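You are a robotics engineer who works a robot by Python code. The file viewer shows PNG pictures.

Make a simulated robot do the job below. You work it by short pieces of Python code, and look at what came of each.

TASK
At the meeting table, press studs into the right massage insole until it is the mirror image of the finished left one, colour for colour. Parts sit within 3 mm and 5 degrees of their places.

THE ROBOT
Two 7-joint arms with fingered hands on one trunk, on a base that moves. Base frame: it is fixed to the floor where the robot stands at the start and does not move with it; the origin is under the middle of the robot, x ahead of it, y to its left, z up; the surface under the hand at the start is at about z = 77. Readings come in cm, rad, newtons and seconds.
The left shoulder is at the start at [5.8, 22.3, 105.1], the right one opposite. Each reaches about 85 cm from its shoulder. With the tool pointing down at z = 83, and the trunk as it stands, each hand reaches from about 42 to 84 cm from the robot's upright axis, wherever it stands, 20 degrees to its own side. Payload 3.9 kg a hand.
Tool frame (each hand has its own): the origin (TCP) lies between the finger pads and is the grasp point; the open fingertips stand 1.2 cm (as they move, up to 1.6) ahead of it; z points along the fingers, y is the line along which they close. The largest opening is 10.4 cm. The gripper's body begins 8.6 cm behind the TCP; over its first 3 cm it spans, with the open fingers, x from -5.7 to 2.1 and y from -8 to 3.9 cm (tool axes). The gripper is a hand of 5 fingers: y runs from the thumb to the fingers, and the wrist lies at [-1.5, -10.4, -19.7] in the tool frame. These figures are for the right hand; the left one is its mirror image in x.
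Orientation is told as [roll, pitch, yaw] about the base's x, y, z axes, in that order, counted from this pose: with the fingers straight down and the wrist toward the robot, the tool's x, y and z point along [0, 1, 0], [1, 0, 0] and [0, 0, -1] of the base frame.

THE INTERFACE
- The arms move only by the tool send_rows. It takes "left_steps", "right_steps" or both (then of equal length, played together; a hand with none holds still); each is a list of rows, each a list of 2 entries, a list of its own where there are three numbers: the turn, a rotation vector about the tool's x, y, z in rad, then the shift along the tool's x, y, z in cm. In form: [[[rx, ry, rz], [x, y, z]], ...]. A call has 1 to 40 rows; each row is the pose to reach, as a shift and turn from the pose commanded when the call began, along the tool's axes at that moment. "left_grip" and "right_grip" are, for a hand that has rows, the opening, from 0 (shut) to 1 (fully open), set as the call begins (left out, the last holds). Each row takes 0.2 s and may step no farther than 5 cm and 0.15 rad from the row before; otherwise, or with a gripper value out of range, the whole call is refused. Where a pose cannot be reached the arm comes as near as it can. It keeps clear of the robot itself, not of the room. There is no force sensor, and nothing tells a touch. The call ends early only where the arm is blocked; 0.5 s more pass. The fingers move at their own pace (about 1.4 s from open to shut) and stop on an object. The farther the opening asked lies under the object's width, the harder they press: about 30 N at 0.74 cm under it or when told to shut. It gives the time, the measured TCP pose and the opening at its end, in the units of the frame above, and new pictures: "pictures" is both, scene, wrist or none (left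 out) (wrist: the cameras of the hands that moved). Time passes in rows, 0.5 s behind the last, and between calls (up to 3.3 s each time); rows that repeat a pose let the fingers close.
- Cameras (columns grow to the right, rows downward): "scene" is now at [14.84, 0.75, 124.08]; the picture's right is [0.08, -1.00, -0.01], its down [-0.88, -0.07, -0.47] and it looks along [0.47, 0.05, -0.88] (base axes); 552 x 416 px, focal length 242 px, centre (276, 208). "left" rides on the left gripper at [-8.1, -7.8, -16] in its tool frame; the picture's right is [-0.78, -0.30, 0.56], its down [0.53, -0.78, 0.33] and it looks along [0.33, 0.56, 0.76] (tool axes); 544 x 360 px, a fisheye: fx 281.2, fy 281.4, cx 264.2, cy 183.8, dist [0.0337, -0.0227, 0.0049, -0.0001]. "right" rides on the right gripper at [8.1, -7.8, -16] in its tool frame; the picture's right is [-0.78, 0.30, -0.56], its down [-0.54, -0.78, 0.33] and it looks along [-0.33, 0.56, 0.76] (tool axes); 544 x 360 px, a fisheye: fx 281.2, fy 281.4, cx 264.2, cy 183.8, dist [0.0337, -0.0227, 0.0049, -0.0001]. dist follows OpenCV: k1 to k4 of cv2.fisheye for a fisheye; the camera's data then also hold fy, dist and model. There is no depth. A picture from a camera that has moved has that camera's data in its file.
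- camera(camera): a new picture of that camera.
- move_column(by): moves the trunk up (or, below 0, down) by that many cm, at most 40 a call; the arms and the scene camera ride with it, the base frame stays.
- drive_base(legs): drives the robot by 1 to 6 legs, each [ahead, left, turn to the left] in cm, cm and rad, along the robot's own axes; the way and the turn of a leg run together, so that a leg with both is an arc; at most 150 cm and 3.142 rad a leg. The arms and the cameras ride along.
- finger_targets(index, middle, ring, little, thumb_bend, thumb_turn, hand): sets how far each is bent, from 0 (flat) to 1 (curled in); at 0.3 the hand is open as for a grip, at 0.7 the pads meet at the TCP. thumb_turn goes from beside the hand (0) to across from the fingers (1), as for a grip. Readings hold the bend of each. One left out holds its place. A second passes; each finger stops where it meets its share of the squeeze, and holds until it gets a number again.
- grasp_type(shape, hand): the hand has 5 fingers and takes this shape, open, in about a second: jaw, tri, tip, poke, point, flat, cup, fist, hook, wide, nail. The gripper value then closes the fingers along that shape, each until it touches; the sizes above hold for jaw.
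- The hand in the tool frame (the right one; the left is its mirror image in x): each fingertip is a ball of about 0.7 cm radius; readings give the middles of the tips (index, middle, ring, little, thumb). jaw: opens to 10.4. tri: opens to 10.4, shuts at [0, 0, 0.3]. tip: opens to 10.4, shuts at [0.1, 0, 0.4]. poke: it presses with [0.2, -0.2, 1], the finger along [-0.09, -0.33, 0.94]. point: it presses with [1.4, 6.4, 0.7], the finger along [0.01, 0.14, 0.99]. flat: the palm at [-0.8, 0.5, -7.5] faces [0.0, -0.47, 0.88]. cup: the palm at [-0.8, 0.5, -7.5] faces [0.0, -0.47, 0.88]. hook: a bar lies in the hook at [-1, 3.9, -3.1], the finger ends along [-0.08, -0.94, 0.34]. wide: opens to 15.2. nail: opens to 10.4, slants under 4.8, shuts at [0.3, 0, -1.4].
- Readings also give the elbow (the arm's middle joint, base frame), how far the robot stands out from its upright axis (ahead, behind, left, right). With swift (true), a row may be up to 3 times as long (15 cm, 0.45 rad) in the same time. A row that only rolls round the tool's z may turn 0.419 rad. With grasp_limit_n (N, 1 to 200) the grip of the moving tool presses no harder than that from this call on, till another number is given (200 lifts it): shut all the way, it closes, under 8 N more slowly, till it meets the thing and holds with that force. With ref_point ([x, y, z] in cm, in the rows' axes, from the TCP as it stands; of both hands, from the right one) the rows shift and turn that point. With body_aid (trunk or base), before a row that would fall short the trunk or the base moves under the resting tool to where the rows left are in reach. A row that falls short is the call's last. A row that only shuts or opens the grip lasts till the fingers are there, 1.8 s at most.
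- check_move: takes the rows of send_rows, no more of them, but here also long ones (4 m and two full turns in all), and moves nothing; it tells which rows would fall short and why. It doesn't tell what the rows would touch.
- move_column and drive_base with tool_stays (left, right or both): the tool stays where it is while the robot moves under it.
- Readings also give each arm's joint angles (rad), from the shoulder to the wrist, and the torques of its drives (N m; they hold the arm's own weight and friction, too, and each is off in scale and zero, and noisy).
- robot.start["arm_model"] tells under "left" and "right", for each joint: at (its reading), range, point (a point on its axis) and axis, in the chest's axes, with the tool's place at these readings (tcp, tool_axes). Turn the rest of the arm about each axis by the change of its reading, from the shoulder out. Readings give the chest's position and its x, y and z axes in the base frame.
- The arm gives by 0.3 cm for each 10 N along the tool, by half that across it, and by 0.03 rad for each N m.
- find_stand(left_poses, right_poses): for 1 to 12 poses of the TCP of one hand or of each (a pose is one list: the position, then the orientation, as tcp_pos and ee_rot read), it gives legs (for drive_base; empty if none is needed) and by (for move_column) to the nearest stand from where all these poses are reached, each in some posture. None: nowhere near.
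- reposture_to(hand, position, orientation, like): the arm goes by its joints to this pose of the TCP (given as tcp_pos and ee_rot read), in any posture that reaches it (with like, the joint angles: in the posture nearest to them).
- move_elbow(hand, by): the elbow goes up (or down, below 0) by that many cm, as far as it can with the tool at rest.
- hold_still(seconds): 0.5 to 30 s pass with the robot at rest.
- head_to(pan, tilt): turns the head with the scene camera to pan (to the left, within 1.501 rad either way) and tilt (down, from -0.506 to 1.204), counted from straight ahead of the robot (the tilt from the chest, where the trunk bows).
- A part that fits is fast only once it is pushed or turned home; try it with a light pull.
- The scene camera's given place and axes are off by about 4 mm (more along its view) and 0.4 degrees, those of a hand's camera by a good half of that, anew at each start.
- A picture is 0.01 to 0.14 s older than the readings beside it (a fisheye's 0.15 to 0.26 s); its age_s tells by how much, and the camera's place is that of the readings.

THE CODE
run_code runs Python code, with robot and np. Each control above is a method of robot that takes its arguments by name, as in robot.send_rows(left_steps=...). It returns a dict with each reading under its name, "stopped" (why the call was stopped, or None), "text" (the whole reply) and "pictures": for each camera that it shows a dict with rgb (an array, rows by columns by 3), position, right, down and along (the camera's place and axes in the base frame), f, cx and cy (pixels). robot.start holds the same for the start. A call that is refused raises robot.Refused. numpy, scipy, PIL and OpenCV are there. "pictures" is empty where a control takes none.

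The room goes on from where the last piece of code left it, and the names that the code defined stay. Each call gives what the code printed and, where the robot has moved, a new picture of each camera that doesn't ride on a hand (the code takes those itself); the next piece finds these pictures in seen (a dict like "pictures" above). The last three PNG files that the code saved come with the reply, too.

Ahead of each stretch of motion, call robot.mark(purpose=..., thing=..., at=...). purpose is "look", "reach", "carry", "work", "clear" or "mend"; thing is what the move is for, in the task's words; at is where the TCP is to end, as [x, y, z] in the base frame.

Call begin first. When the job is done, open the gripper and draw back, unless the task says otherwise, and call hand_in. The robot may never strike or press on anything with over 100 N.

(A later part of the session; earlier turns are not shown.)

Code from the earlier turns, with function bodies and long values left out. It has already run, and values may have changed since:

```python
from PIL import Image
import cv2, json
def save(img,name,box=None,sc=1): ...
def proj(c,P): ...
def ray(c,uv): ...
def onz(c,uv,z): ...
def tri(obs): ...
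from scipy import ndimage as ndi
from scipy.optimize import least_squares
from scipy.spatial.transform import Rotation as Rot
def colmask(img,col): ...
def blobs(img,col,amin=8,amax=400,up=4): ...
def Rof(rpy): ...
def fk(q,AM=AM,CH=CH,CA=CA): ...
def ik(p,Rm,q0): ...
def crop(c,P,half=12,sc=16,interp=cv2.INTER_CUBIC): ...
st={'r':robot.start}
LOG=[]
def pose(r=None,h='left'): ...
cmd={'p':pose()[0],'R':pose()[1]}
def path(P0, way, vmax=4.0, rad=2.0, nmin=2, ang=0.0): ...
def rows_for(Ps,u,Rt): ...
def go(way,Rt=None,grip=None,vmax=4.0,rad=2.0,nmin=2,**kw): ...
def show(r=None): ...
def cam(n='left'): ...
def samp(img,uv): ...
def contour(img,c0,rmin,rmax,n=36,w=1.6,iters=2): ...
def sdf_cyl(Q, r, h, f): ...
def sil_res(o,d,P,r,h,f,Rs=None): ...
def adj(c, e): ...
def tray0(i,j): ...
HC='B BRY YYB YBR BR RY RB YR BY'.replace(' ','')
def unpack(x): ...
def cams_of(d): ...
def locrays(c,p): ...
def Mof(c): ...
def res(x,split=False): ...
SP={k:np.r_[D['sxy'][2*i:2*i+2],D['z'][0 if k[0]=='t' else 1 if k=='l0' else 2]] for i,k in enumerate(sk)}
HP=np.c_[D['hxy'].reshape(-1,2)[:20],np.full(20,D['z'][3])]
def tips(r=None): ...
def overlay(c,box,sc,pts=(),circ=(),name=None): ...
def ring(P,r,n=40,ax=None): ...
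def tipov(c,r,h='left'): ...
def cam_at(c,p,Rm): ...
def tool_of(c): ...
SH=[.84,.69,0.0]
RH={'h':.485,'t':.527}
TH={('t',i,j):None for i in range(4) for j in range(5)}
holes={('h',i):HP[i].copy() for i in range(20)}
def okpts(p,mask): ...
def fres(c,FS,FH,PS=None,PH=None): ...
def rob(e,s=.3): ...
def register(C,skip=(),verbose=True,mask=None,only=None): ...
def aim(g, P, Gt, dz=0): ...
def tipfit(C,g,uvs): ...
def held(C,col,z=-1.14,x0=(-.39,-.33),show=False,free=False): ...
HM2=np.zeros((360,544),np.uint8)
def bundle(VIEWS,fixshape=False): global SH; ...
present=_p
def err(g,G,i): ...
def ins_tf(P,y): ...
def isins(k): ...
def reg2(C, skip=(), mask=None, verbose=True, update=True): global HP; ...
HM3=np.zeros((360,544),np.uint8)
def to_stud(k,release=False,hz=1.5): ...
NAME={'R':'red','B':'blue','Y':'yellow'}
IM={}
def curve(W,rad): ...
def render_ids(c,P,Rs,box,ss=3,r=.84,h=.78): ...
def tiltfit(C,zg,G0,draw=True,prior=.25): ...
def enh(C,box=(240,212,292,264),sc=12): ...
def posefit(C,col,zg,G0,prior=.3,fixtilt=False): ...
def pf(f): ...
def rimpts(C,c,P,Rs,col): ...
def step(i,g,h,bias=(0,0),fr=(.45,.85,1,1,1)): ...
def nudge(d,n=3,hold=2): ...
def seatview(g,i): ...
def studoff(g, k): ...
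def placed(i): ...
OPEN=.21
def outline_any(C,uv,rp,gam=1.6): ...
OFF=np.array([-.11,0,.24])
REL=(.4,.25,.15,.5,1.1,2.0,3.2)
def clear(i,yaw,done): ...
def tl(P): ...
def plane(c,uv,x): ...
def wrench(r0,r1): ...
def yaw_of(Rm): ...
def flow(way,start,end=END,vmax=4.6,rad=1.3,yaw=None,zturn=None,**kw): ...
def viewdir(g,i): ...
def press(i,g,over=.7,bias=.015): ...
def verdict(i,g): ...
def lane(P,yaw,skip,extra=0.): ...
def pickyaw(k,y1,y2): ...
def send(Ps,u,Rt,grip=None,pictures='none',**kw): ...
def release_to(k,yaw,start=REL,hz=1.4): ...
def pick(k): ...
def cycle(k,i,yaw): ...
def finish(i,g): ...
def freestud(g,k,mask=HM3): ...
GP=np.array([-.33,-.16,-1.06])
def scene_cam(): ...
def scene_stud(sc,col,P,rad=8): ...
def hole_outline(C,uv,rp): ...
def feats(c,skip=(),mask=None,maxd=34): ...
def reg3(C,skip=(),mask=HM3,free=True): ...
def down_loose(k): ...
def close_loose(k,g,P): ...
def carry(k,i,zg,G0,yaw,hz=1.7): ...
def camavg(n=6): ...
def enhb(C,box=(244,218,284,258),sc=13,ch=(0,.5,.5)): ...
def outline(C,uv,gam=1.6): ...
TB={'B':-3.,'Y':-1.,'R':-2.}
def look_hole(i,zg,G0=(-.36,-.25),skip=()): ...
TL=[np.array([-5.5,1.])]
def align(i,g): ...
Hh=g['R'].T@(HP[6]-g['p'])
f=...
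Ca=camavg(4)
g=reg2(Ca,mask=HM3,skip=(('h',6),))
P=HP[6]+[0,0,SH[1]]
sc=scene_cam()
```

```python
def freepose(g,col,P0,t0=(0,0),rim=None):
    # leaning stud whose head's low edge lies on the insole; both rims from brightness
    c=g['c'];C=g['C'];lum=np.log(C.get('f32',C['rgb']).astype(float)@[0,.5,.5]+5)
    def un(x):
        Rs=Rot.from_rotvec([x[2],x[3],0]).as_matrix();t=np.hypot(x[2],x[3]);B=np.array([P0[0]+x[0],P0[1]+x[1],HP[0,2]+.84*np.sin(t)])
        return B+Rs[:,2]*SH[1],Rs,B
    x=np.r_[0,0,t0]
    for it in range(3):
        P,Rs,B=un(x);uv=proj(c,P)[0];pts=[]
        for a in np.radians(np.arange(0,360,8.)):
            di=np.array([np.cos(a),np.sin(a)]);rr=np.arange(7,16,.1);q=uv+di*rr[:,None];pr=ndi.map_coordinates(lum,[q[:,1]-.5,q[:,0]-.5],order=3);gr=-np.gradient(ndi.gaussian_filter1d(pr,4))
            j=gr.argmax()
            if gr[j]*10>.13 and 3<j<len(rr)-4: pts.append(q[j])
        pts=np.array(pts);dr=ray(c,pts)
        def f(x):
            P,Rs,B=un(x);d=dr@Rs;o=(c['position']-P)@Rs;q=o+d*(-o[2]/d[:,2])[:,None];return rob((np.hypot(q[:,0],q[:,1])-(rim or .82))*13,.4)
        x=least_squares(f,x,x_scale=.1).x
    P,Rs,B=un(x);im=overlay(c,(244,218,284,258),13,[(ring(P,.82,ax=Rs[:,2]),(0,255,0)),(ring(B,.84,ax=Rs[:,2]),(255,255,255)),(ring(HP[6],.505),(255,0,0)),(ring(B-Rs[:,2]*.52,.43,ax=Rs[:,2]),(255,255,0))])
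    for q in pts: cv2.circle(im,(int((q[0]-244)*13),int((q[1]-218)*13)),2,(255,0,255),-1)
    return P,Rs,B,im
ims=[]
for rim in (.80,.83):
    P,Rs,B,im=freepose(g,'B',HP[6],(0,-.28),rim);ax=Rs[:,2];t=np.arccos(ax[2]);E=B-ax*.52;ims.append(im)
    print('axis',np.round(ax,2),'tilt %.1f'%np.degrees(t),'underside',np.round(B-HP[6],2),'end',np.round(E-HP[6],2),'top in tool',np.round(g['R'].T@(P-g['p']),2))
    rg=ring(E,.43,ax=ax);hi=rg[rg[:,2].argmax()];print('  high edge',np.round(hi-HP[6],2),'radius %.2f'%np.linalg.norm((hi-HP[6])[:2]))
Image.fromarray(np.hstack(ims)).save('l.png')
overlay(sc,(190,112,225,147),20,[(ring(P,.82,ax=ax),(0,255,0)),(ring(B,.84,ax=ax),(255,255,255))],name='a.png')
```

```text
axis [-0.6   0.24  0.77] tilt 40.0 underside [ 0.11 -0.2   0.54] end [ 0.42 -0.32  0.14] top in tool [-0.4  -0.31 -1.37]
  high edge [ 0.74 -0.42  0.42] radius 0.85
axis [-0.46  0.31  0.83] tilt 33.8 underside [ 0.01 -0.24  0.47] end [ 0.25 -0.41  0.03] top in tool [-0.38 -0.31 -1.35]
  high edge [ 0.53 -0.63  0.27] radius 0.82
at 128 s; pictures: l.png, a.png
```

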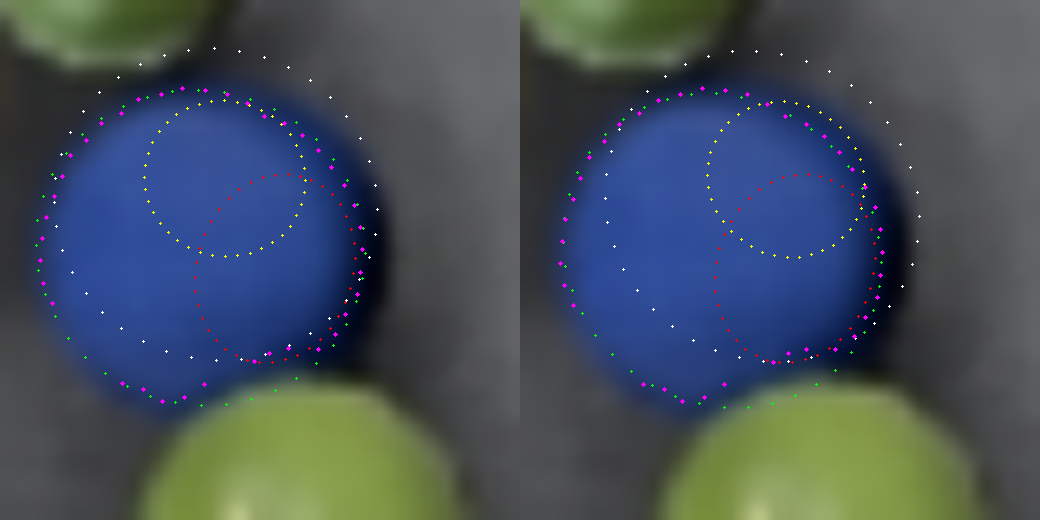

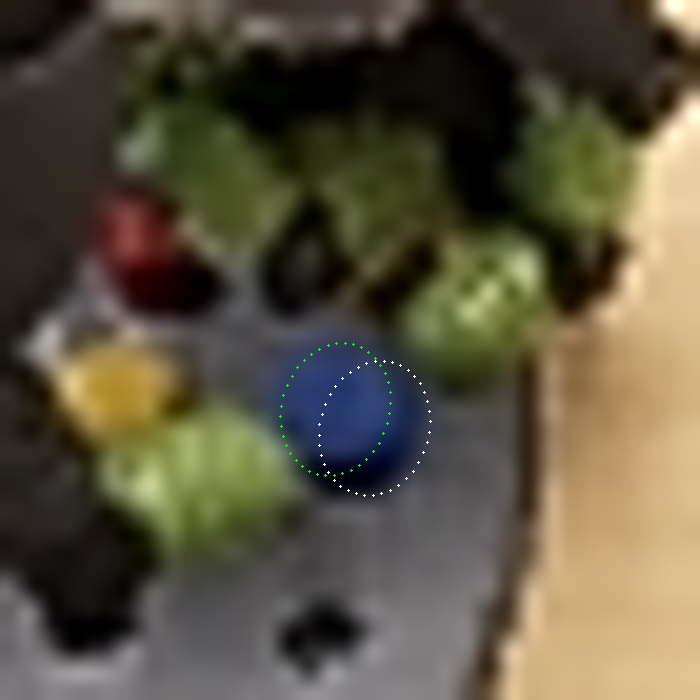

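```python
v=viewdir(g,6);print(v)
def topuv(C):
    m=colmask(C['rgb'],'B');m[:215]=0;m[262:]=0;m[:,:238]=0;m[:,290:]=0;yy,xx=np.nonzero(m);return np.array([np.percentile(xx,3),np.percentile(yy,3),np.percentile(xx,97)])
r=send([cmd['p']]*5,np.ones(5),cmd['R'],grip=0,grasp_limit_n=4);show()
Ca=camavg(3);g=reg2(Ca,mask=HM2,skip=(('h',6),));P=HP[6]+[0,0,SH[1]];print('seat in tool',np.round(g['R'].T@(P-g['p']),2))
vw=lambda g:overlay(g['c'],(244,218,284,258),13,[(ring(HP[6]+[0,0,SH[1]],.82),(0,255,0)),(ring(HP[6],.84),(255,255,255))])
a=vw(g)
nudge(-.24*v+[0,0,.04],3,2)
Ca=camavg(3);g=reg2(Ca,mask=HM2,skip=(('h',6),));P=HP[6]+[0,0,SH[1]];print('seat in tool',np.round(g['R'].T@(P-g['p']),2));show()
Image.fromarray(np.hstack([a,vw(g)])).save('l.png')
```

```text
[0.99378381 0.11132713 0.        ]
t 130.1 cmd [59.3  22.56 78.5 ] pos [59.12, 22.47, 78.74] rot [-0.002, 0.001, -0.714] w 1.19 tips [-0.34, 1.34, -1.28] [-0.22, -1.48, -1.47] chest [2.05, 0.06, 105.77]
  reg n=18 ins=6 res 0.11 dp [ 0.01 -0.04  0.19] insole [ 0.005  0.002 -0.   ] tool-cmd [-0.16 -0.07  0.34] []
seat in tool [-0.16 -0.06 -0.96]
  reg n=18 ins=6 res 0.11 dp [-0.   -0.13  0.13] insole [-0.15   0.029 -0.004] tool-cmd [-0.13 -0.08  0.31] []
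seat in tool [-0.09 -0.04 -0.95]
t 131.3 cmd [59.06 22.54 78.54] pos [58.84, 22.47, 78.77] rot [-0.003, 0.002, -0.712] w 1.19 tips [-0.3, 1.27, -1.34] [-0.2, -1.54, -1.52] chest [2.07, 0.06, 105.77]
at 131 s; pictures: scene, l.png
```

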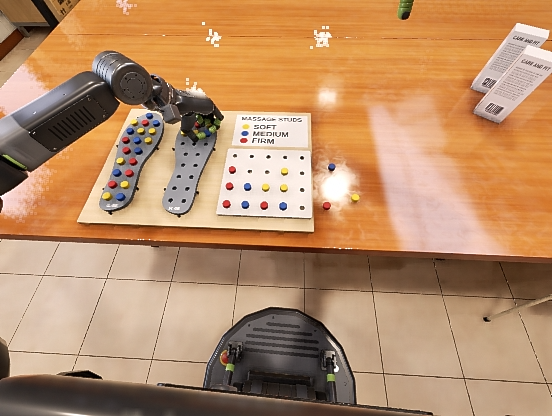

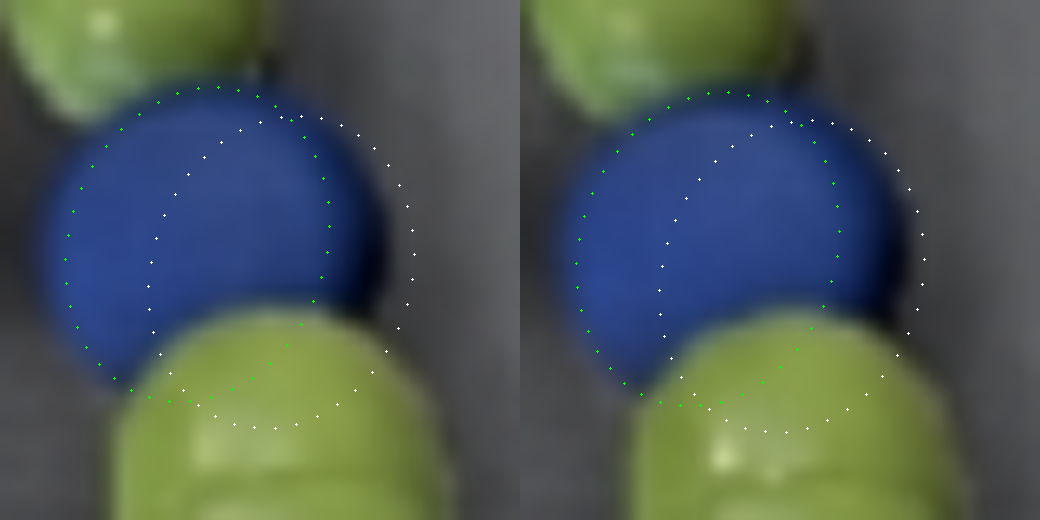

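```python
p0=cmd['p'].copy()
send([p0+[0,0,.15],p0+[0,0,.22]-.1*v,p0+[0,0,.22]-.24*v,p0+[0,0,.2]-.24*v,p0+[0,0,.2]-.24*v],np.ones(5),cmd['R'])
Ca=camavg(3);g=reg2(Ca,mask=HM2,skip=(('h',6),));P=HP[6]+[0,0,SH[1]];print('seat in tool',np.round(g['R'].T@(P-g['p']),2));show()
Image.fromarray(vw(g)).save('l.png')
```

```text
reg n=18 ins=6 res 0.12 dp [ 0.02 -0.03  0.12] insole [-0.006  0.007 -0.001] tool-cmd [-0.06 -0.14  0.25] []
seat in tool [ 0.08  0.02 -0.81]
t 132.4 cmd [58.82 22.51 78.74] pos [58.56, 22.25, 78.84] rot [-0.001, 0.0, -0.715] w 1.19 tips [-0.37, 1.23, -1.32] [-0.2, -1.54, -1.52] chest [2.07, 0.07, 105.77]
at 132 s; pictures: scene, l.png
```

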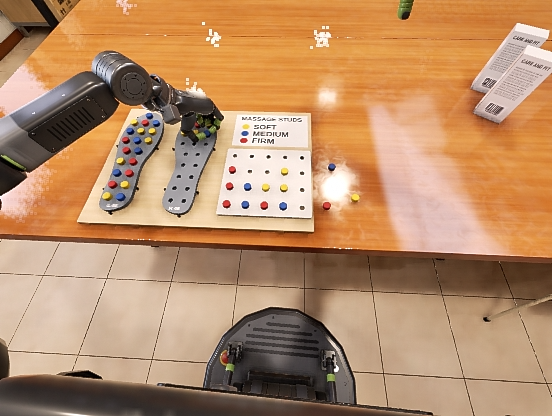

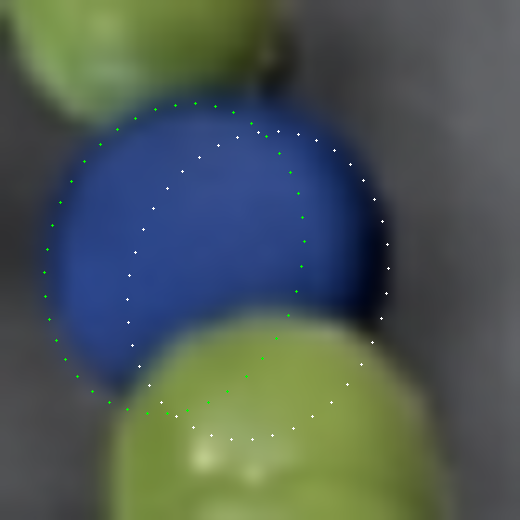

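```python
nudge([0,.04,-.17],2,0)
r=send([cmd['p']]*4,np.ones(4),cmd['R'],grip=.21)
Ca=camavg(3);g=reg2(Ca,mask=HM3,skip=(('h',6),));P=HP[6]+[0,0,SH[1]];print('seat in tool',np.round(g['R'].T@(P-g['p']),2));show()
Image.fromarray(np.hstack([vw(g),enhb(Ca)])).save('l.png')
```

```text
reg n=17 ins=5 res 0.13 dp [-0.03 -0.15  0.15] insole [-0.002 -0.004 -0.   ] tool-cmd [-0.13 -0.1   0.35] []
seat in tool [ 0.07  0.12 -0.87]
t 135.0 cmd [58.82 22.55 78.57] pos [58.59, 22.42, 78.77] rot [-0.001, 0.0, -0.715] w 2.21 tips [-0.14, 1.82, -1.35] [-0.13, -1.91, -1.44] chest [2.07, 0.07, 105.77]
at 135 s; pictures: scene, l.png
```

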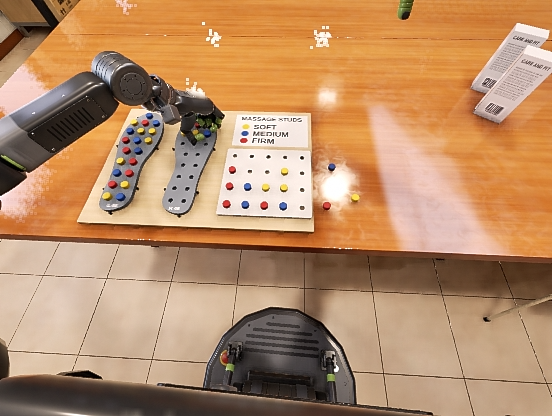

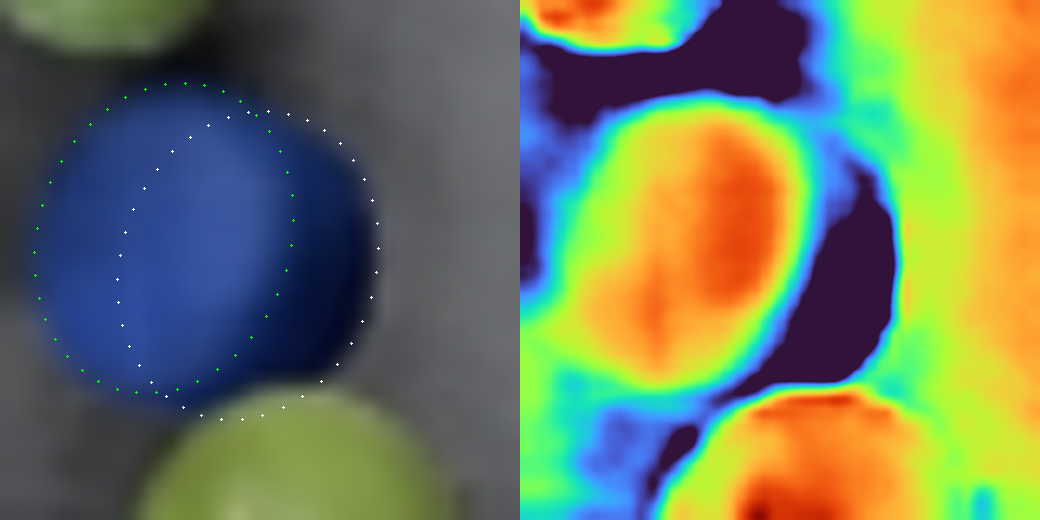

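```python
def verdict(i,g):
    tz0=np.array(g['tips'])[[0,4],2] if 'tips' in g else None;TL.clear()
    g2=look_hole(i,g['G'][2],g['G'][:2],skip=(('h',i),));e=g2['e'];g2['sv']=seatview(g2,i)
    v=g2['c']['position']-HP[i];ea=e-v*e[2]/v[2];zs_=(g2['R'].T@(HP[i]+[0,0,SH[1]]-g2['p']))[2];tl=TL[-1]
    g2['ok']=np.linalg.norm(ea)<.12 and zs_>-1.27 and np.linalg.norm(tl)<6
    print('  PRESS hole',i,'off seat',np.round(ea[:2],2),'lean',np.round(tl,1),'seat z in tool %.2f'%zs_,'deflection %.2f'%(g2['p'][2]-cmd['p'][2]-OFF[2]),'tips z',np.array(st['r']['left_fingertips'])[[0,4],2],'OK' if g2['ok'] else 'MISSED')
    return g2
def repress(i,g):
    P=HP[i]+[0,0,SH[1]];tg=aim(g,P,GP);p0=cmd['p'].copy()
    robot.mark(purpose='work',thing=NAME[HC[i]]+' stud',at=np.round(tg,1).tolist())
    send([p0+(tg-p0)*a for a in(.5,.9,1,1)],np.ones(4),cmd['R'])
    g=reg2(cam(),mask=HM3,skip=(('h',i),));Gm=g['R'].T@(P-g['p']);print('seat in tool',np.round(Gm,2));assert Gm[2]>-1.17
    send([cmd['p']]*4,np.ones(4),cmd['R'],grip=0,grasp_limit_n=10)
    nudge([0,0,-.7],3,2);g['G']=Gm
    return verdict(i,g)
g2=repress(6,g);Image.fromarray(np.hstack([vw(g2),enhb(g2['C'])])).save('l.png')
```

```text
reg n=16 ins=5 res 0.11 dp [-0.02 -0.05  0.18] insole [-0.003  0.001  0.   ] tool-cmd [-0.11 -0.09  0.28] []
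seat in tool [-0.35 -0.17 -1.14]
  reg n=16 ins=6 res 0.11 dp [0.03 0.08 0.12] insole [ 0.     0.005 -0.001] tool-cmd [-0.08 -0.03  0.88] []
  t 139.2 w 1.22 G [-0.36 -0.14 -1.14] tilt [-3.  -1.7] end [-0.39 -0.07  0.16] res 0.10 nrim 11 aim [-0.37 -0.12] ERR [ 0.053  0.012 -0.099] tq [10.93, 1.96, 3.74, 0.59]
  PRESS hole 6 off seat [-0.02  0.01] lean [-0.  -1.7] seat z in tool -1.24 deflection 0.64 tips z [-1.35 -1.59] OK
at 139 s; pictures: scene, l.png
```

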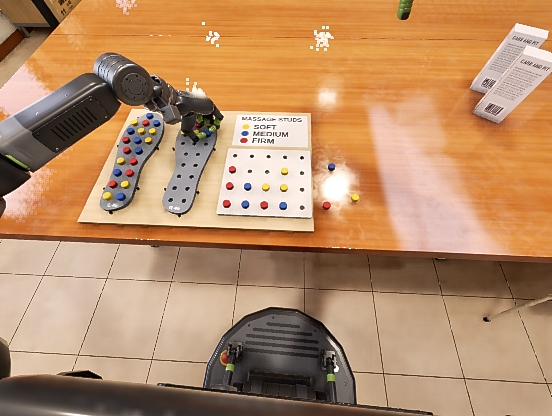

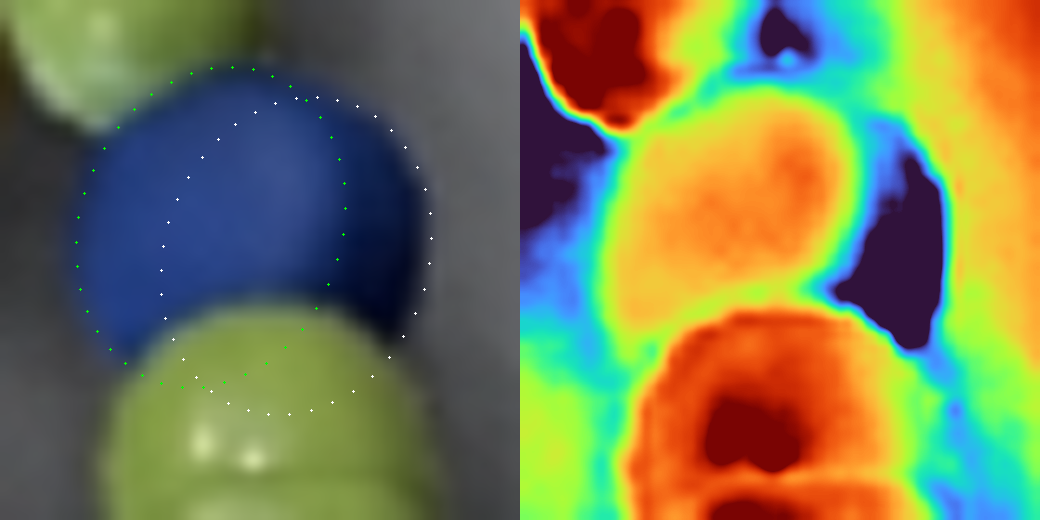

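```python
def pulltest(i,g2):
    p0=cmd['p'].copy();up=(g2['p'][2]-p0[2]-OFF[2])+.42
    r=send([p0+[0,0,up*a] for a in (.3,.6,.85,1,1,1)],np.ones(6),cmd['R'],grip=0,grasp_limit_n=3)
    C=cam();near=sorted([k for k in holes if k[0]=='h' and k[1]!=i],key=lambda k:np.linalg.norm(holes[k]-HP[i]))
    gt=register(C,mask=HM2,only=lambda k:not isins(k),verbose=False);rise=gt['p'][2]-g2['p'][2]
    FS,FH=feats(gt['c'],(('h',i),),HM2);out=[]
    for k,p in FH:
        if k[0]=='h':
            dl=ray(gt['c'],p);o=gt['c']['position'];Q=o+dl*((holes[k][2]-o[2])/dl[:,2])[:,None];s=least_squares(lambda x:rob(np.linalg.norm(Q[:,:2]-x,axis=1)-RH['h'],.03),holes[k][:2]).x
            out.append((k[1],np.round(s-holes[k][:2],2).tolist()))
    print('hand rose %.2f; holes seen shifted by'%rise,out)
    return np.hstack([overlay(g2['C'],(225,190,345,290),6),overlay(C,(225,190,345,290),6)])
Image.fromarray(pulltest(6,g2)).save('l.png')
```

```text
hand rose 0.39; holes seen shifted by [(7, [0.02, 0.03]), (9, [0.08, 0.02]), (10, [0.01, 0.06]), (11, [0.02, 0.05]), (13, [-0.02, 0.08]), (15, [-0.04, 0.08])]
at 141 s; pictures: scene, l.png
```

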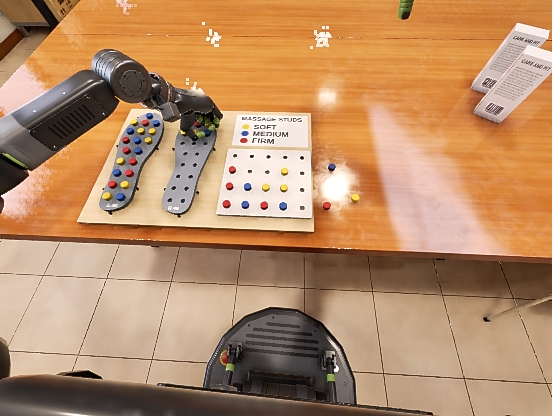

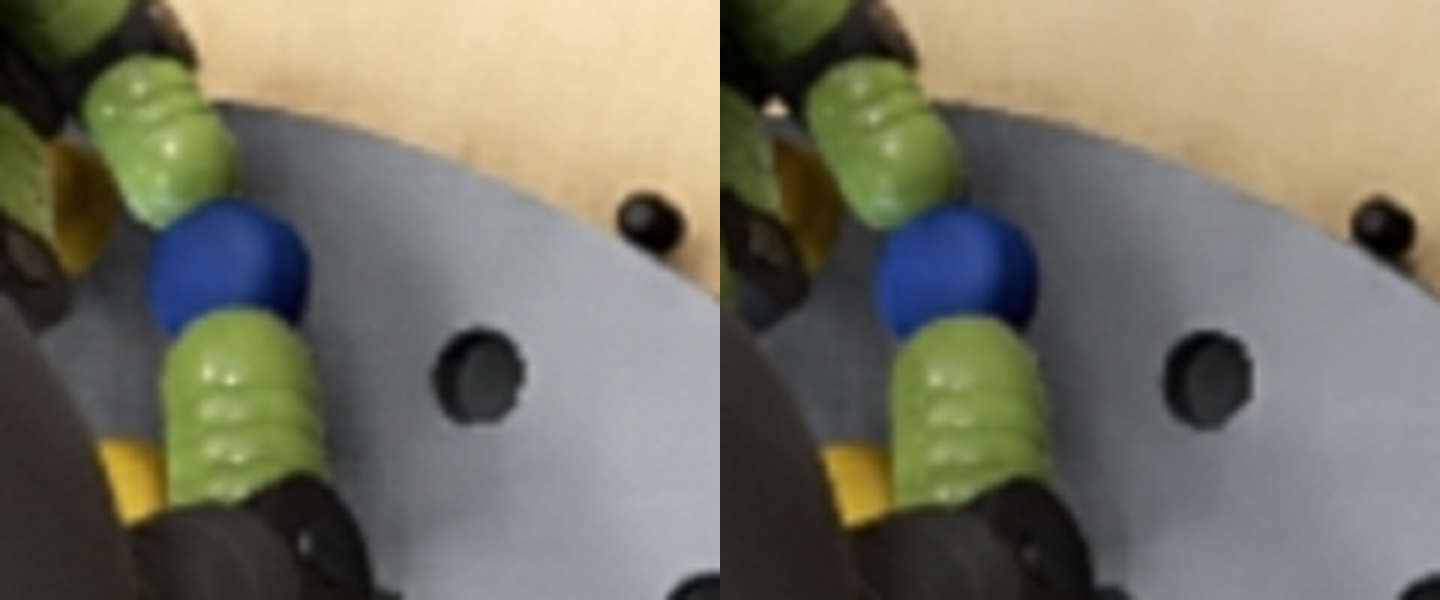

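```python
placed(6)
GP=np.array([-.33,-.16,-1.06])
def look_hole(i,zg,G0=(-.36,-.25),skip=()):
    C=cam();g=reg2(C,mask=HM2,skip=skip);G0=held(C,HC[i],z=zg,x0=G0)[0];f=posefit(C,HC[i],zg,G0,prior=.15)
    g['f']=f;g['im']=f['im'];TL.append(f['tl']-[TB[HC[i]],0]);g['G']=f['mid']-[0,0,.39];Gs=g['G']
    if not skip:
        GL.append(g['G'].copy());Gs=np.mean(GL,0)    # the stud does not move in the pinch: average the looks
        t=np.radians(np.mean(TL,0));t=np.sign(t)*np.maximum(np.abs(t)-.02,0);Gs=Gs+.9*np.array([t[1],-t[0],0])
    g['Gs']=Gs;g['e']=err(g,Gs,i);IM['over']=g
    print('  t',st['r']['time_s'],'w',st['r']['left_gripper_width'],pf(f),'aim',np.round(g['Gs'][:2],2),'ERR',np.round(g['e'],3),'tq',st['r']['left_joint torques'][:4])
    return g
GL=[]
def cycle(k,i,yaw,start=REL):
    yp=pickyaw(k,yaw_of(cmd['R']),yaw);print('==',k,'->',i,HC[i],'pick yaw %.2f'%yp,'lane at hole %.2f'%lane(HP[i],yaw,None))
    assert present[k][0]==HC[i] and lane(HP[i],yaw,None)>.1
    release_to(k,yp,start=start);zg,G0=pick(k);TL[:]=[np.zeros(2)];GL.clear();g=carry(k,i,zg,G0,yaw);return finish(i,g)
robot.mark(purpose='clear',thing='blue stud',at=[59.3,22.8,81.8])
nudge([0,0,-.4],2,0)
SHEET=[];g2=cycle('t21',8,-1.35,start=(.02,.05,.15,.5,1.1,2.0,3.2))
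```

```text
== t21 -> 8 B pick yaw -0.96 lane at hole 0.96
  reg n=15 ins=0 res 0.12 dp [-0.07 -0.02  0.19] insole [0. 0. 0.] tool-cmd [-0.1  -0.17  0.25] []
  down: left to go [-0.06 -0.07  0.  ]
  grip t 149.3 w 1.13 map [-0.43 -0.08 -1.13] G [-0.43 -0.14 -1.13] tilt [-1.  -1.4] end [-0.46 -0.12  0.17] res 0.17 nrim 12 tq [12.74, 2.38, 6.1, 1.93]
  reg n=24 ins=11 res 0.14 dp [-0.01 -0.14  0.1 ] insole [-0.008  0.072 -0.003] tool-cmd [-0.13 -0.2   0.23] []
  t 153.4 w 1.17 G [-0.45 -0.15 -1.16] tilt [-1.4 -0.7] end [-0.46 -0.12  0.14] res 0.10 nrim 12 aim [-0.45 -0.14] ERR [-0.035 -0.258  1.689] tq [16.49, 2.68, 6.65, 1.77]
  reg n=23 ins=10 res 0.14 dp [-0.02 -0.22  0.12] insole [-0.007  0.006 -0.   ] tool-cmd [-0.07 -0.19  0.41] []
  t 154.5 w 1.17 G [-0.48 -0.21 -1.16] tilt [-3.7 -1.8] end [-0.52 -0.12  0.14] res 0.22 nrim 13 aim [-0.47 -0.16] ERR [ 0.039 -0.061  0.927] tq [15.6, 3.54, 6.87, 1.73]
  reg n=21 ins=10 res 0.15 dp [-0.01 -0.13  0.04] insole [ 0.01  -0.013 -0.001] tool-cmd [-0.05 -0.2   1.02] []
  t 155.8 w 1.37 G [-0.44 -0.12 -1.16] tilt [-3.5 -1.8] end [-0.48 -0.04  0.14] res 0.33 nrim 13 aim [-0.45 -0.1 ] ERR [ 0.06  -0.06  -0.089] tq [10.29, 2.36, 2.89, 0.46]
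  PRESS hole 8 off seat [ 0.   -0.03] lean [-0.5 -1.8] seat z in tool -1.25 deflection 0.78 tips z [-1.51 -1.57] OK
at 156 s; pictures: scene, l.png
```

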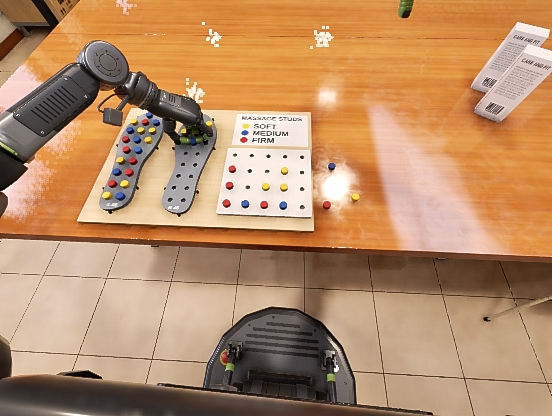

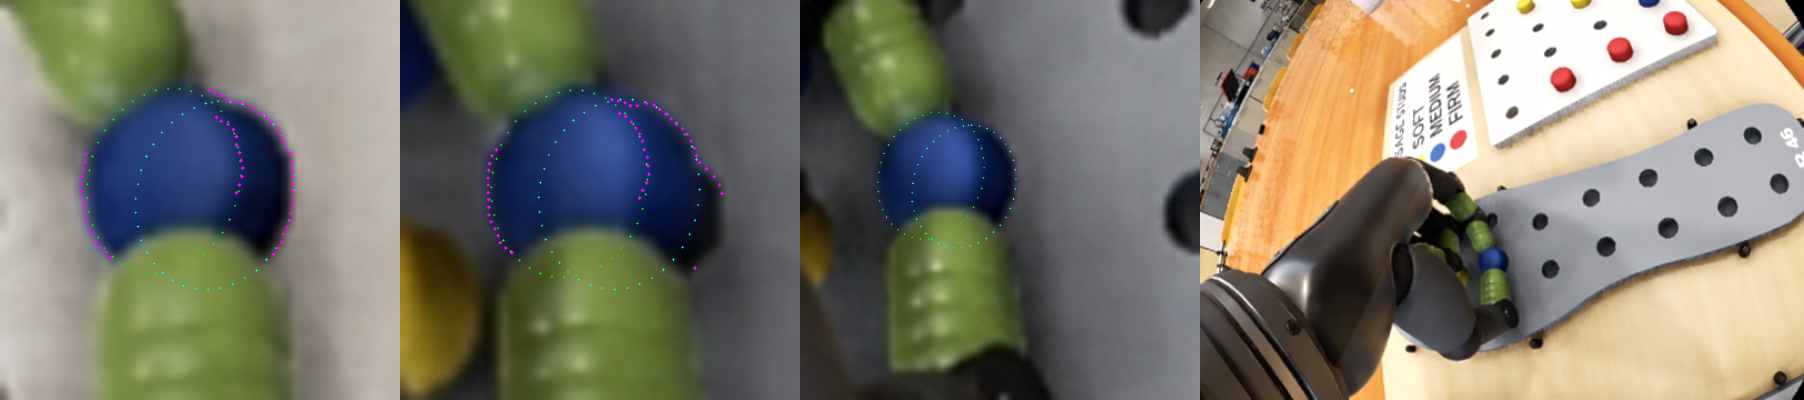

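```python
GP=np.array([-.33,-.16,-1.03])
def off(y): return np.array([np.interp(y,[-1.35,-.68,0,.77],[-.1,-.12,-.18,-.22]),np.interp(y,[-1.35,-.68,0,.77],[-.15,-.02,.06,.13]),.24])
def release_to(k,yaw,start=REL,hz=1.4):
    Rn=Rof([0,0,yaw]);tg=SP[k]-Rn@GP+[0,0,hz]-off(yaw);p0=cmd['p'].copy();zc=max(tg[2]+1.9,81.8)
    robot.mark(purpose='reach',thing=NAME[present[k][0]]+' stud',at=np.round(SP[k]-Rn@GP,1).tolist())
    return flow([[*p0[:2],zc],[*tg[:2],zc],tg],start=start,yaw=yaw,grip=OPEN,zturn=80.1)
def carry(k,i,zg,G0,yaw,hz=1.7):
    col=present[k][0];assert col==HC[i],(col,HC[i])
    seat=HP[i]+[0,0,SH[1]]-Rof([0,0,yaw])@np.r_[G0,zg]
    robot.mark(purpose='carry',thing=NAME[col]+' stud',at=np.round(seat,1).tolist())
    tg=seat+[0,0,hz]-off(yaw);p0=cmd['p'];zc=tg[2]+1.7
    kw=dict(grip=0,grasp_limit_n=10) if k[0]=='l' else {}
    r=flow([[*p0[:2],zc],[*tg[:2],zc],tg],start=(.3,.8,1.3,2.2,3.4),yaw=yaw,zturn=80.3,**kw)
    del present[k]
    if k[0]=='t': holes['t',int(k[1]),int(k[2])]=TH['t',int(k[1]),int(k[2])]
    return look_hole(i,zg,G0)
def align(i,g):
    assert np.linalg.norm(g['e'][:2])<.5 and np.abs(np.mean(TL,0)).max()<11
    g['e']=g['e']-[0,.6*(g['p'][1]-cmd['p'][1]-off(yaw_of(cmd['R']))[1]),0]
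    step(i,g,.72,fr=(.4,.8,.97,1,1,1));g=look_hole(i,g['G'][2],g['G'][:2])
    if np.linalg.norm(g['e'][:2])>.11:
        g['e']=g['e']*[.7,.7,1];step(i,g,.62,fr=(.7,1,1,1,1));g=look_hole(i,g['G'][2],g['G'][:2])
    return g
SHEET=[];g2=cycle('t13',7,.74);g2=cycle('t10',9,-.68)
```

```text
== t13 -> 7 Y pick yaw -0.46 lane at hole 0.47
  reg n=13 ins=0 res 0.15 dp [ 0.07 -0.04  0.08] insole [0. 0. 0.] tool-cmd [-0.15 -0.1   0.27] [('l2', 0.53)]
  down: left to go [-0.1  -0.06 -0.04]
  grip t 163.4 w 1.2 map [-0.39 -0.08 -1.08] G [-0.48 -0.12 -1.08] tilt [ 0.3 -1.8] end [-0.52 -0.12  0.22] res 0.20 nrim 13 tq [15.02, 0.43, 6.33, 1.81]
  reg n=12 ins=11 res 0.17 dp [-0.09  0.   -0.03] insole [ 0.021 -0.041 -0.   ] tool-cmd [-0.43  0.21  0.15] []
  t 167.0 w 1.12 G [-0.56 -0.19 -1.11] tilt [-0.7  0.7] end [-0.55 -0.17  0.19] res 0.14 nrim 10 aim [-0.56 -0.18] ERR [-0.231  0.029  1.61 ] tq [15.31, 2.1, 6.29, 1.36]
  reg n=11 ins=11 res 0.15 dp [-0.15 -0.02  0.15] insole [ 0.017  0.002 -0.001] tool-cmd [-0.3   0.12  0.22] []
  t 168.3 w 1.12 G [-0.56 -0.19 -1.11] tilt [0.5 0.8] end [-0.54 -0.2   0.19] res 0.21 nrim 11 aim [-0.56 -0.19] ERR [ 0.107 -0.039  0.783] tq [14.83, 2.28, 6.26, 1.28]
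  reg n=11 ins=11 res 0.16 dp [-0.15  0.   -0.  ] insole [ 0.017 -0.     0.   ] tool-cmd [-0.33  0.12  0.2 ] []
  t 169.4 w 1.12 G [-0.57 -0.18 -1.11] tilt [0.3 0.3] end [-0.56 -0.18  0.19] res 0.22 nrim 11 aim [-0.56 -0.18] ERR [-0.016 -0.01   0.605] tq [14.98, 2.9, 6.24, 1.68]
  reg n=11 ins=11 res 0.18 dp [-0.17  0.04  0.14] insole [ 0.018 -0.005 -0.   ] tool-cmd [-0.32  0.05  0.83] []
  t 170.8 w 1.19 G [-0.48 -0.11 -1.11] tilt [0.8 0.2] end [-0.47 -0.13  0.19] res 0.23 nrim 10 aim [-0.48 -0.12] ERR [-0.014  0.056 -0.074] tq [9.54, 2.83, 3.31, 0.47]
  PRESS hole 7 off seat [-0.01  0.  ] lean [1.8 0.2] seat z in tool -1.19 deflection 0.59 tips z [-1.41 -1.57] OK
== t10 -> 9 R pick yaw 0.52 lane at hole 0.52
  reg n=20 ins=6 res 0.18 dp [-0.12  0.07  0.16] insole [ 0.032 -0.     0.001] tool-cmd [-0.17  0.03  0.26] []
  down: left to go [ 0.05  0.02 -0.06]
  grip t 177.1 w 1.22 map [-0.35 -0.1  -1.04] G [-0.4  -0.14 -1.04] tilt [-1.3 -0.3] end [-0.4  -0.11  0.26] res 0.15 nrim 12 tq [14.26, 0.9, 5.7, 1.46]
  reg n=18 ins=5 res 0.12 dp [-0.01 -0.15 -0.07] insole [-0.014  0.04  -0.   ] tool-cmd [-0.11 -0.09  0.12] []
  t 180.6 w 1.14 G [-0.5  -0.33 -1.06] tilt [-8.1 -4.9] end [-0.61 -0.15  0.22] res 0.08 nrim 14 aim [-0.55 -0.24] ERR [-0.159 -0.165  1.579] tq [15.21, 1.97, 7.54, 0.76]
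  reg n=17 ins=5 res 0.11 dp [-0.07 -0.02  0.18] insole [ 0.002 -0.007 -0.001] tool-cmd [-0.21  0.06  0.16] []
  t 181.8 w 1.14 G [-0.55 -0.39 -1.06] tilt [-7.3 -3.3] end [-0.62 -0.23  0.22] res 0.29 nrim 13 aim [-0.58 -0.27] ERR [-0.133  0.114  0.755] tq [14.75, 1.41, 7.22, 1.07]
  reg n=17 ins=5 res 0.11 dp [-0.03 -0.06  0.08] insole [ 0.001 -0.001 -0.   ] tool-cmd [-0.2   0.04  0.21] []
  t 182.9 w 1.14 G [-0.54 -0.4  -1.06] tilt [-9.2 -2.9] end [-0.61 -0.19  0.22] res 0.20 nrim 14 aim [-0.58 -0.26] ERR [-0.029  0.01   0.67 ] tq [14.65, 1.5, 7.17, 1.0]
  reg n=17 ins=5 res 0.12 dp [ 0.05 -0.06  0.12] insole [ 0.107 -0.062  0.008] tool-cmd [-0.22  0.02  0.98] []
  t 184.2 w 1.25 G [-0.51 -0.2  -1.07] tilt [-1.6 -0.8] end [-0.53 -0.17  0.23] res 0.11 nrim 13 aim [-0.52 -0.19] ERR [-0.046  0.032  0.071] tq [8.81, -0.57, 3.56, -0.19]
  PRESS hole 9 off seat [0.   0.04] lean [ 0.4 -0.8] seat z in tool -1.00 deflection 0.74 tips z [-1.2  -1.62] OK
at 184 s; pictures: scene, l.png
```

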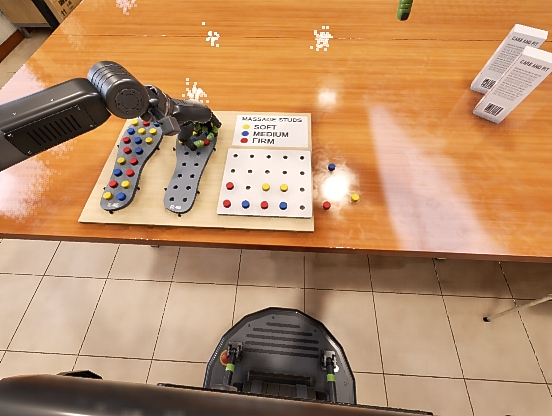

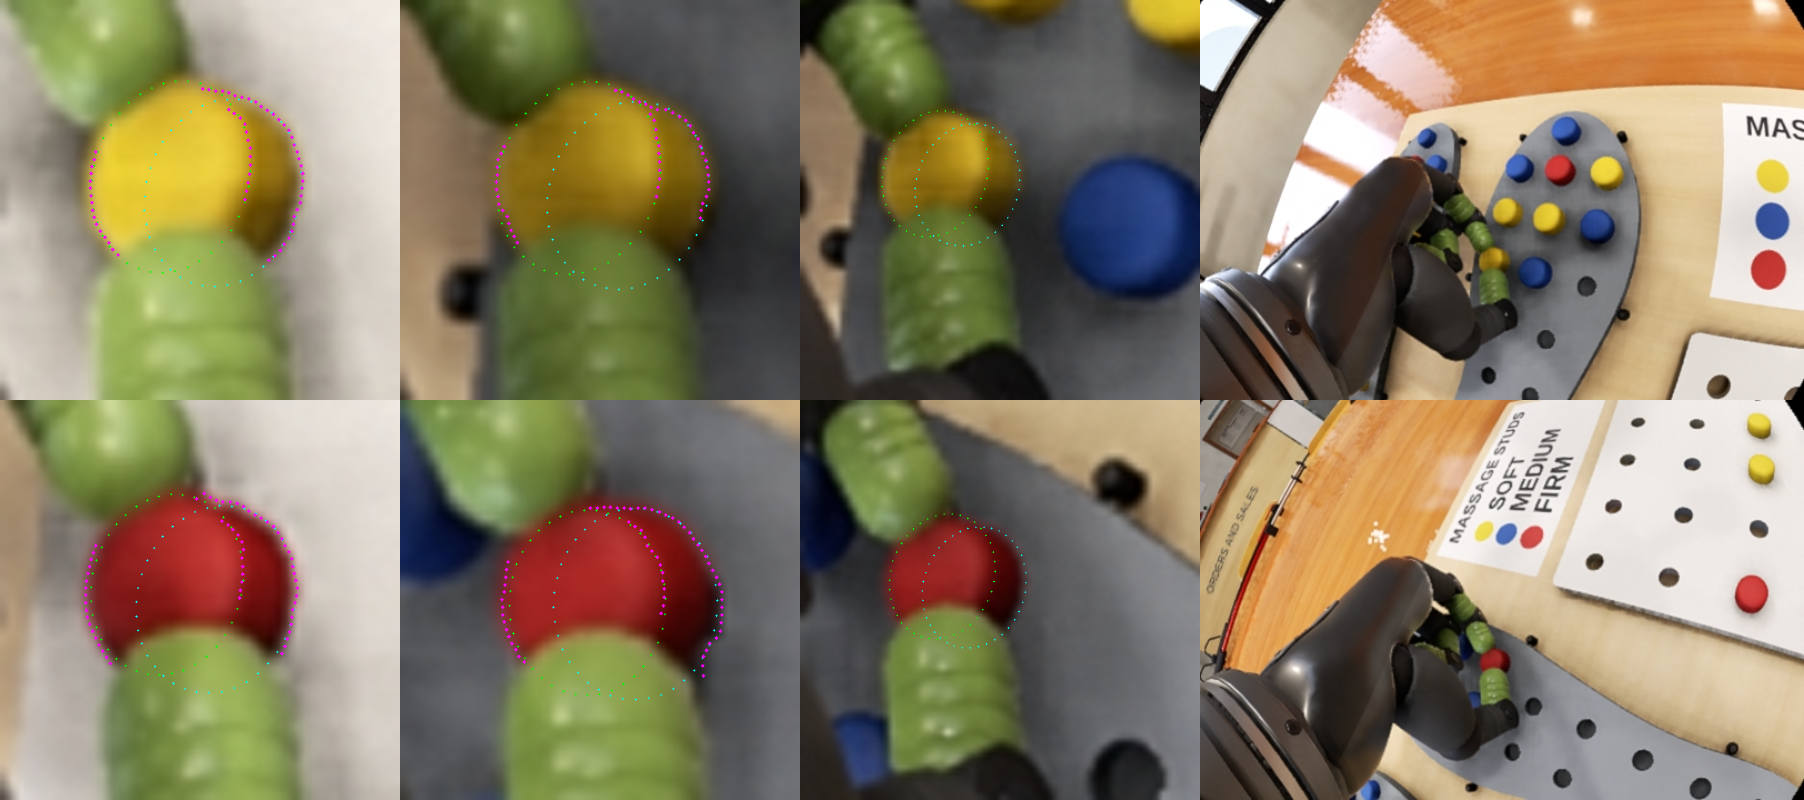

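```python
GP=np.array([-.28,-.15,-1.07])
SHEET=[];g2=cycle('t31',10,-1.22)
print([(round(y,2),round(lane(HP[11],y,None),2)) for y in np.arange(-1,-.65,.03)])
```

```text
== t31 -> 10 B pick yaw -0.96 lane at hole 0.91
  reg n=9 ins=0 res 0.13 dp [ 0.   -0.    0.07] insole [0. 0. 0.] tool-cmd [-0.17  0.05  0.19] []
  down: left to go [ 0.08 -0.01 -0.13]
  grip t 191.2 w 1.16 map [-0.27 -0.23 -1.02] G [-0.23 -0.14 -1.02] tilt [-3.8 -1.9] end [-0.27 -0.06  0.28] res 0.13 nrim 11 tq [11.62, 1.22, 5.02, 1.16]
  reg n=21 ins=9 res 0.15 dp [-0.06 -0.02  0.  ] insole [0.011 0.039 0.004] tool-cmd [-0.11 -0.09  0.26] []
  t 194.7 w 1.14 G [-0.32 -0.22 -1.05] tilt [-2.8 -3.9] end [-0.41 -0.15  0.25] res 0.07 nrim 11 aim [-0.36 -0.2 ] ERR [-0.156  0.03   1.715] tq [14.1, 2.18, 6.93, 0.85]
  reg n=20 ins=8 res 0.14 dp [ 0.02 -0.07  0.16] insole [-0.002  0.005  0.001] tool-cmd [-0.04 -0.15  0.33] []
  t 196.0 w 1.14 G [-0.32 -0.24 -1.05] tilt [-3.3 -2.5] end [-0.38 -0.16  0.25] res 0.15 nrim 10 aim [-0.36 -0.21] ERR [ 0.074 -0.032  0.791] tq [14.41, 2.51, 7.14, 1.14]
  reg n=18 ins=8 res 0.18 dp [ 0.04 -0.14  0.12] insole [-0.003  0.016 -0.   ] tool-cmd [-0.1  -0.11  0.89] []
  t 197.5 w 1.31 G [-0.23 -0.12 -1.05] tilt [-3.3 -0.6] end [-0.24 -0.05  0.25] res 0.34 nrim 10 aim [-0.24 -0.1 ] ERR [ 0.098 -0.043 -0.14 ] tq [9.04, 0.2, 3.18, 0.31]
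  PRESS hole 10 off seat [ 0. -0.] lean [-0.3 -0.6] seat z in tool -1.19 deflection 0.65 tips z [-1.42 -1.64] OK
[(np.float64(-1.0), np.float64(-0.19)), (np.float64(-0.97), np.float64(-0.12)), (np.float64(-0.94), np.float64(-0.05)), (np.float64(-0.91), np.float64(0.03)), (np.float64(-0.88), np.float64(0.09)), (np.float64(-0.85), np.float64(0.16)), (np.float64(-0.82), np.float64(0.08)), (np.float64(-0.79), np.float64(-0.02)), (np.float64(-0.76), np.float64(-0.12)), (np.float64(-0.73), np.float64(-0.21)), (np.float64(-0.7), np.float64(-0.31)), (np.float64(-0.67), np.float64(-0.41))]
at 198 s; pictures: scene, l.png
```

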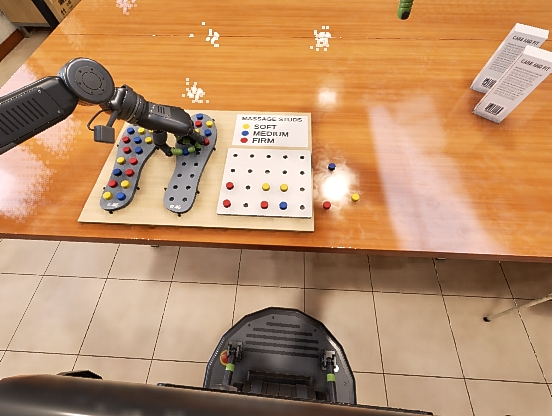

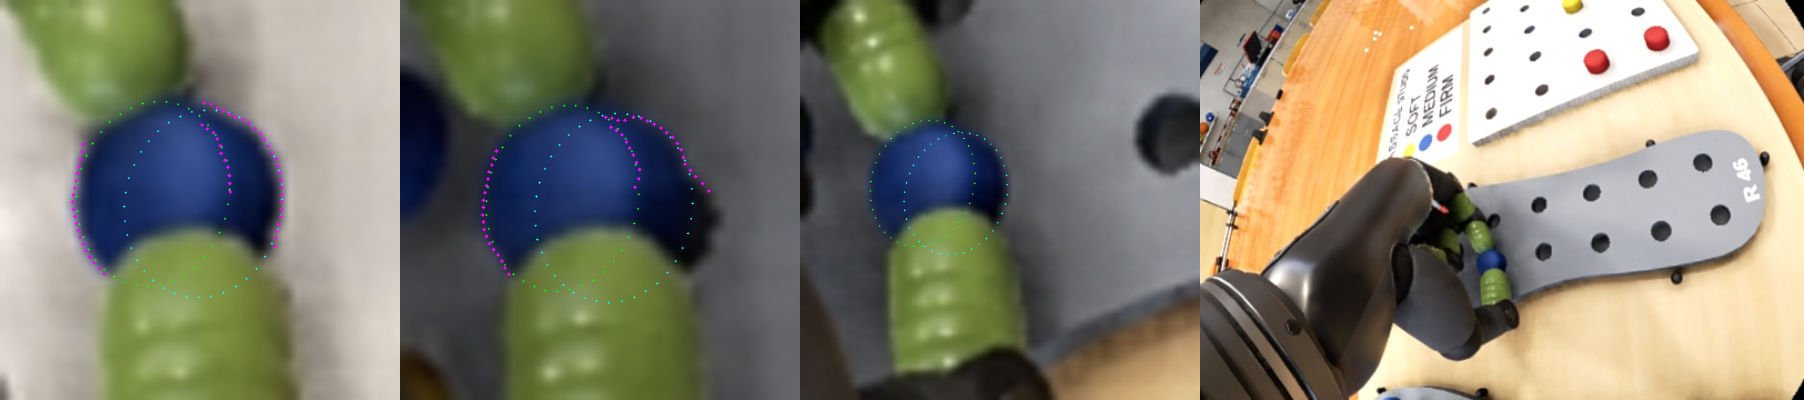

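```python
_carry=carry
def carry(k,i,zg,G0,yaw,hz=1.7):
    zg=zg+.03;g=_carry(k,i,zg,G0,yaw,hz)
    dz=float(np.clip(.7*((G0[0]-g['G'][0])*.7+(G0[1]-g['G'][1])*.3)/.52,-.04,.2));print('  sank in the pinch by %.2f'%dz)
    if abs(dz)>.015: TL.pop();GL.clear();g=look_hole(i,zg+dz,G0)
    return g
_press=press
def press(i,g,over=.72): return _press(i,g,over+max(0,g['G'][2]+1.05),0.)
GP=np.array([-.28,-.15,-1.09])
g2=cycle('t20',11,-.85)
```

```text
== t20 -> 11 R pick yaw -1.04 lane at hole 0.16
  reg n=17 ins=2 res 0.15 dp [ 0.1  -0.05  0.22] insole [-0.014 -0.024 -0.001] tool-cmd [-0.14 -0.08  0.29] []
  down: left to go [-0.08  0.01  0.01]
  grip t 204.1 w 1.1 map [-0.41 -0.27 -1.2 ] G [-0.43 -0.13 -1.2 ] tilt [-1.   0.3] end [-0.42 -0.11  0.1 ] res 0.17 nrim 12 tq [12.32, 1.27, 6.67, 1.44]
Traceback (most recent call last):
  File "code81", line 11, in <module>
    g2=cycle('t20',11,-.85)
  File "code78", line 17, in cycle
    release_to(k,yp,start=start);zg,G0=pick(k);TL[:]=[np.zeros(2)];GL.clear();g=carry(k,i,zg,G0,yaw);return finish(i,g)
                                       ~~~~^^^
  File "code54", line 34, in pick
    assert .6<r['left_gripper_width']<1.6 and Gm[2]>-1.19
           ^^^^^^^^^^^^^^^^^^^^^^^^^^^^^^^^^^^^^^^^^^^^^^
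AssertionError
at 204 s; pictures: scene
```

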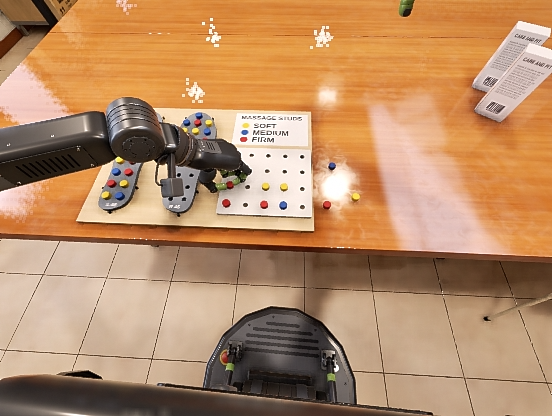

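```python
robot.mark(purpose='mend',thing='red stud',at=np.round(cmd['p']+[0,0,.1],1).tolist())
k='t20';d=cmd['R']@np.array([-.1,-.05,0])+[0,0,.17];p0=cmd['p'].copy()
send([p0,p0+d*.5,p0+d],np.ones(3),cmd['R'],grip=.18)
def shut(k):
    r=send([cmd['p']]*4,np.ones(4),cmd['R'],grip=0,grasp_limit_n=10)
    C=cam();g=reg2(C,skip=(k,),mask=HM2,verbose=False);IM['grip']=g
    Gm=g['R'].T@(SP[k]-g['p']);f=posefit(C,present[k][0],Gm[2],held(C,present[k][0],z=Gm[2],x0=Gm[:2])[0],prior=.05);g['im']=f['im']
    print('  grip t',r['time_s'],'w',r['left_gripper_width'],'map',np.round(Gm,2),pf(f),'tq',r['left_joint torques'][:4])
    assert .6<r['left_gripper_width']<1.6 and Gm[2]>-1.19
    return Gm[2]-.03,f['mid'][:2]
zg,G0=shut(k);TL[:]=[np.zeros(2)];GL.clear();g=carry(k,11,zg,G0,-.85);g2=finish(11,g)
```

```text
grip t 208.1 w 1.01 map [-0.28 -0.15 -0.93] G [-0.33 -0.2  -0.93] tilt [-1.8 -0.5] end [-0.34 -0.16  0.36] res 0.20 nrim 11 tq [10.98, 2.29, 5.69, 1.12]
  reg n=24 ins=8 res 0.13 dp [-0.04 -0.23  0.  ] insole [-0.028 -0.023  0.002] tool-cmd [-0.23 -0.19  0.17] []
  t 211.2 w 0.97 G [-0.34 -0.22 -0.93] tilt [-1.3  0. ] end [-0.34 -0.19  0.36] res 0.10 nrim 11 aim [-0.34 -0.21] ERR [-0.121 -0.098  1.626] tq [14.0, 1.92, 7.05, 1.1]
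  sank in the pinch by 0.02
  reg n=24 ins=8 res 0.14 dp [-0.05 -0.23 -0.01] insole [-0.005 -0.001  0.   ] tool-cmd [-0.24 -0.19  0.16] []
  t 211.2 w 0.97 G [-0.33 -0.22 -0.92] tilt [-1.8 -0.3] end [-0.34 -0.18  0.38] res 0.11 nrim 11 aim [-0.34 -0.21] ERR [-0.113 -0.095  1.602] tq [14.0, 1.92, 7.05, 1.1]
  reg n=23 ins=8 res 0.13 dp [ 0.01 -0.02  0.08] insole [ 0.017  0.001 -0.001] tool-cmd [-0.09 -0.03  0.26] []
  t 212.5 w 0.97 G [-0.34 -0.25 -0.92] tilt [-2.2  1.2] end [-0.32 -0.2   0.38] res 0.26 nrim 11 aim [-0.34 -0.22] ERR [0.127 0.082 0.823] tq [13.36, 1.18, 7.25, 0.84]
  reg n=23 ins=8 res 0.13 dp [ 0.03 -0.19  0.03] insole [-0.    -0.006 -0.   ] tool-cmd [-0.11 -0.05  0.3 ] []
  t 213.6 w 0.97 G [-0.35 -0.29 -0.92] tilt [-2.2 -0.4] end [-0.36 -0.24  0.38] res 0.29 nrim 11 aim [-0.34 -0.24] ERR [0.002 0.02  0.657] tq [13.07, 1.74, 6.87, 1.26]
  reg n=20 ins=7 res 0.15 dp [-0.02 -0.03  0.2 ] insole [ 0.01   0.025 -0.001] tool-cmd [-0.12 -0.02  1.11] []
  t 214.9 w 1.12 G [-0.3  -0.21 -0.92] tilt [-1.8 -0.8] end [-0.32 -0.16  0.38] res 0.16 nrim 11 aim [-0.31 -0.19] ERR [ 0.036 -0.002 -0.047] tq [7.45, 0.85, 2.47, -0.21]
  PRESS hole 11 off seat [ 0. -0.] lean [ 0.2 -0.8] seat z in tool -0.97 deflection 0.87 tips z [-1.36 -1.47] OK
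at 215 s; pictures: scene, l.png
```

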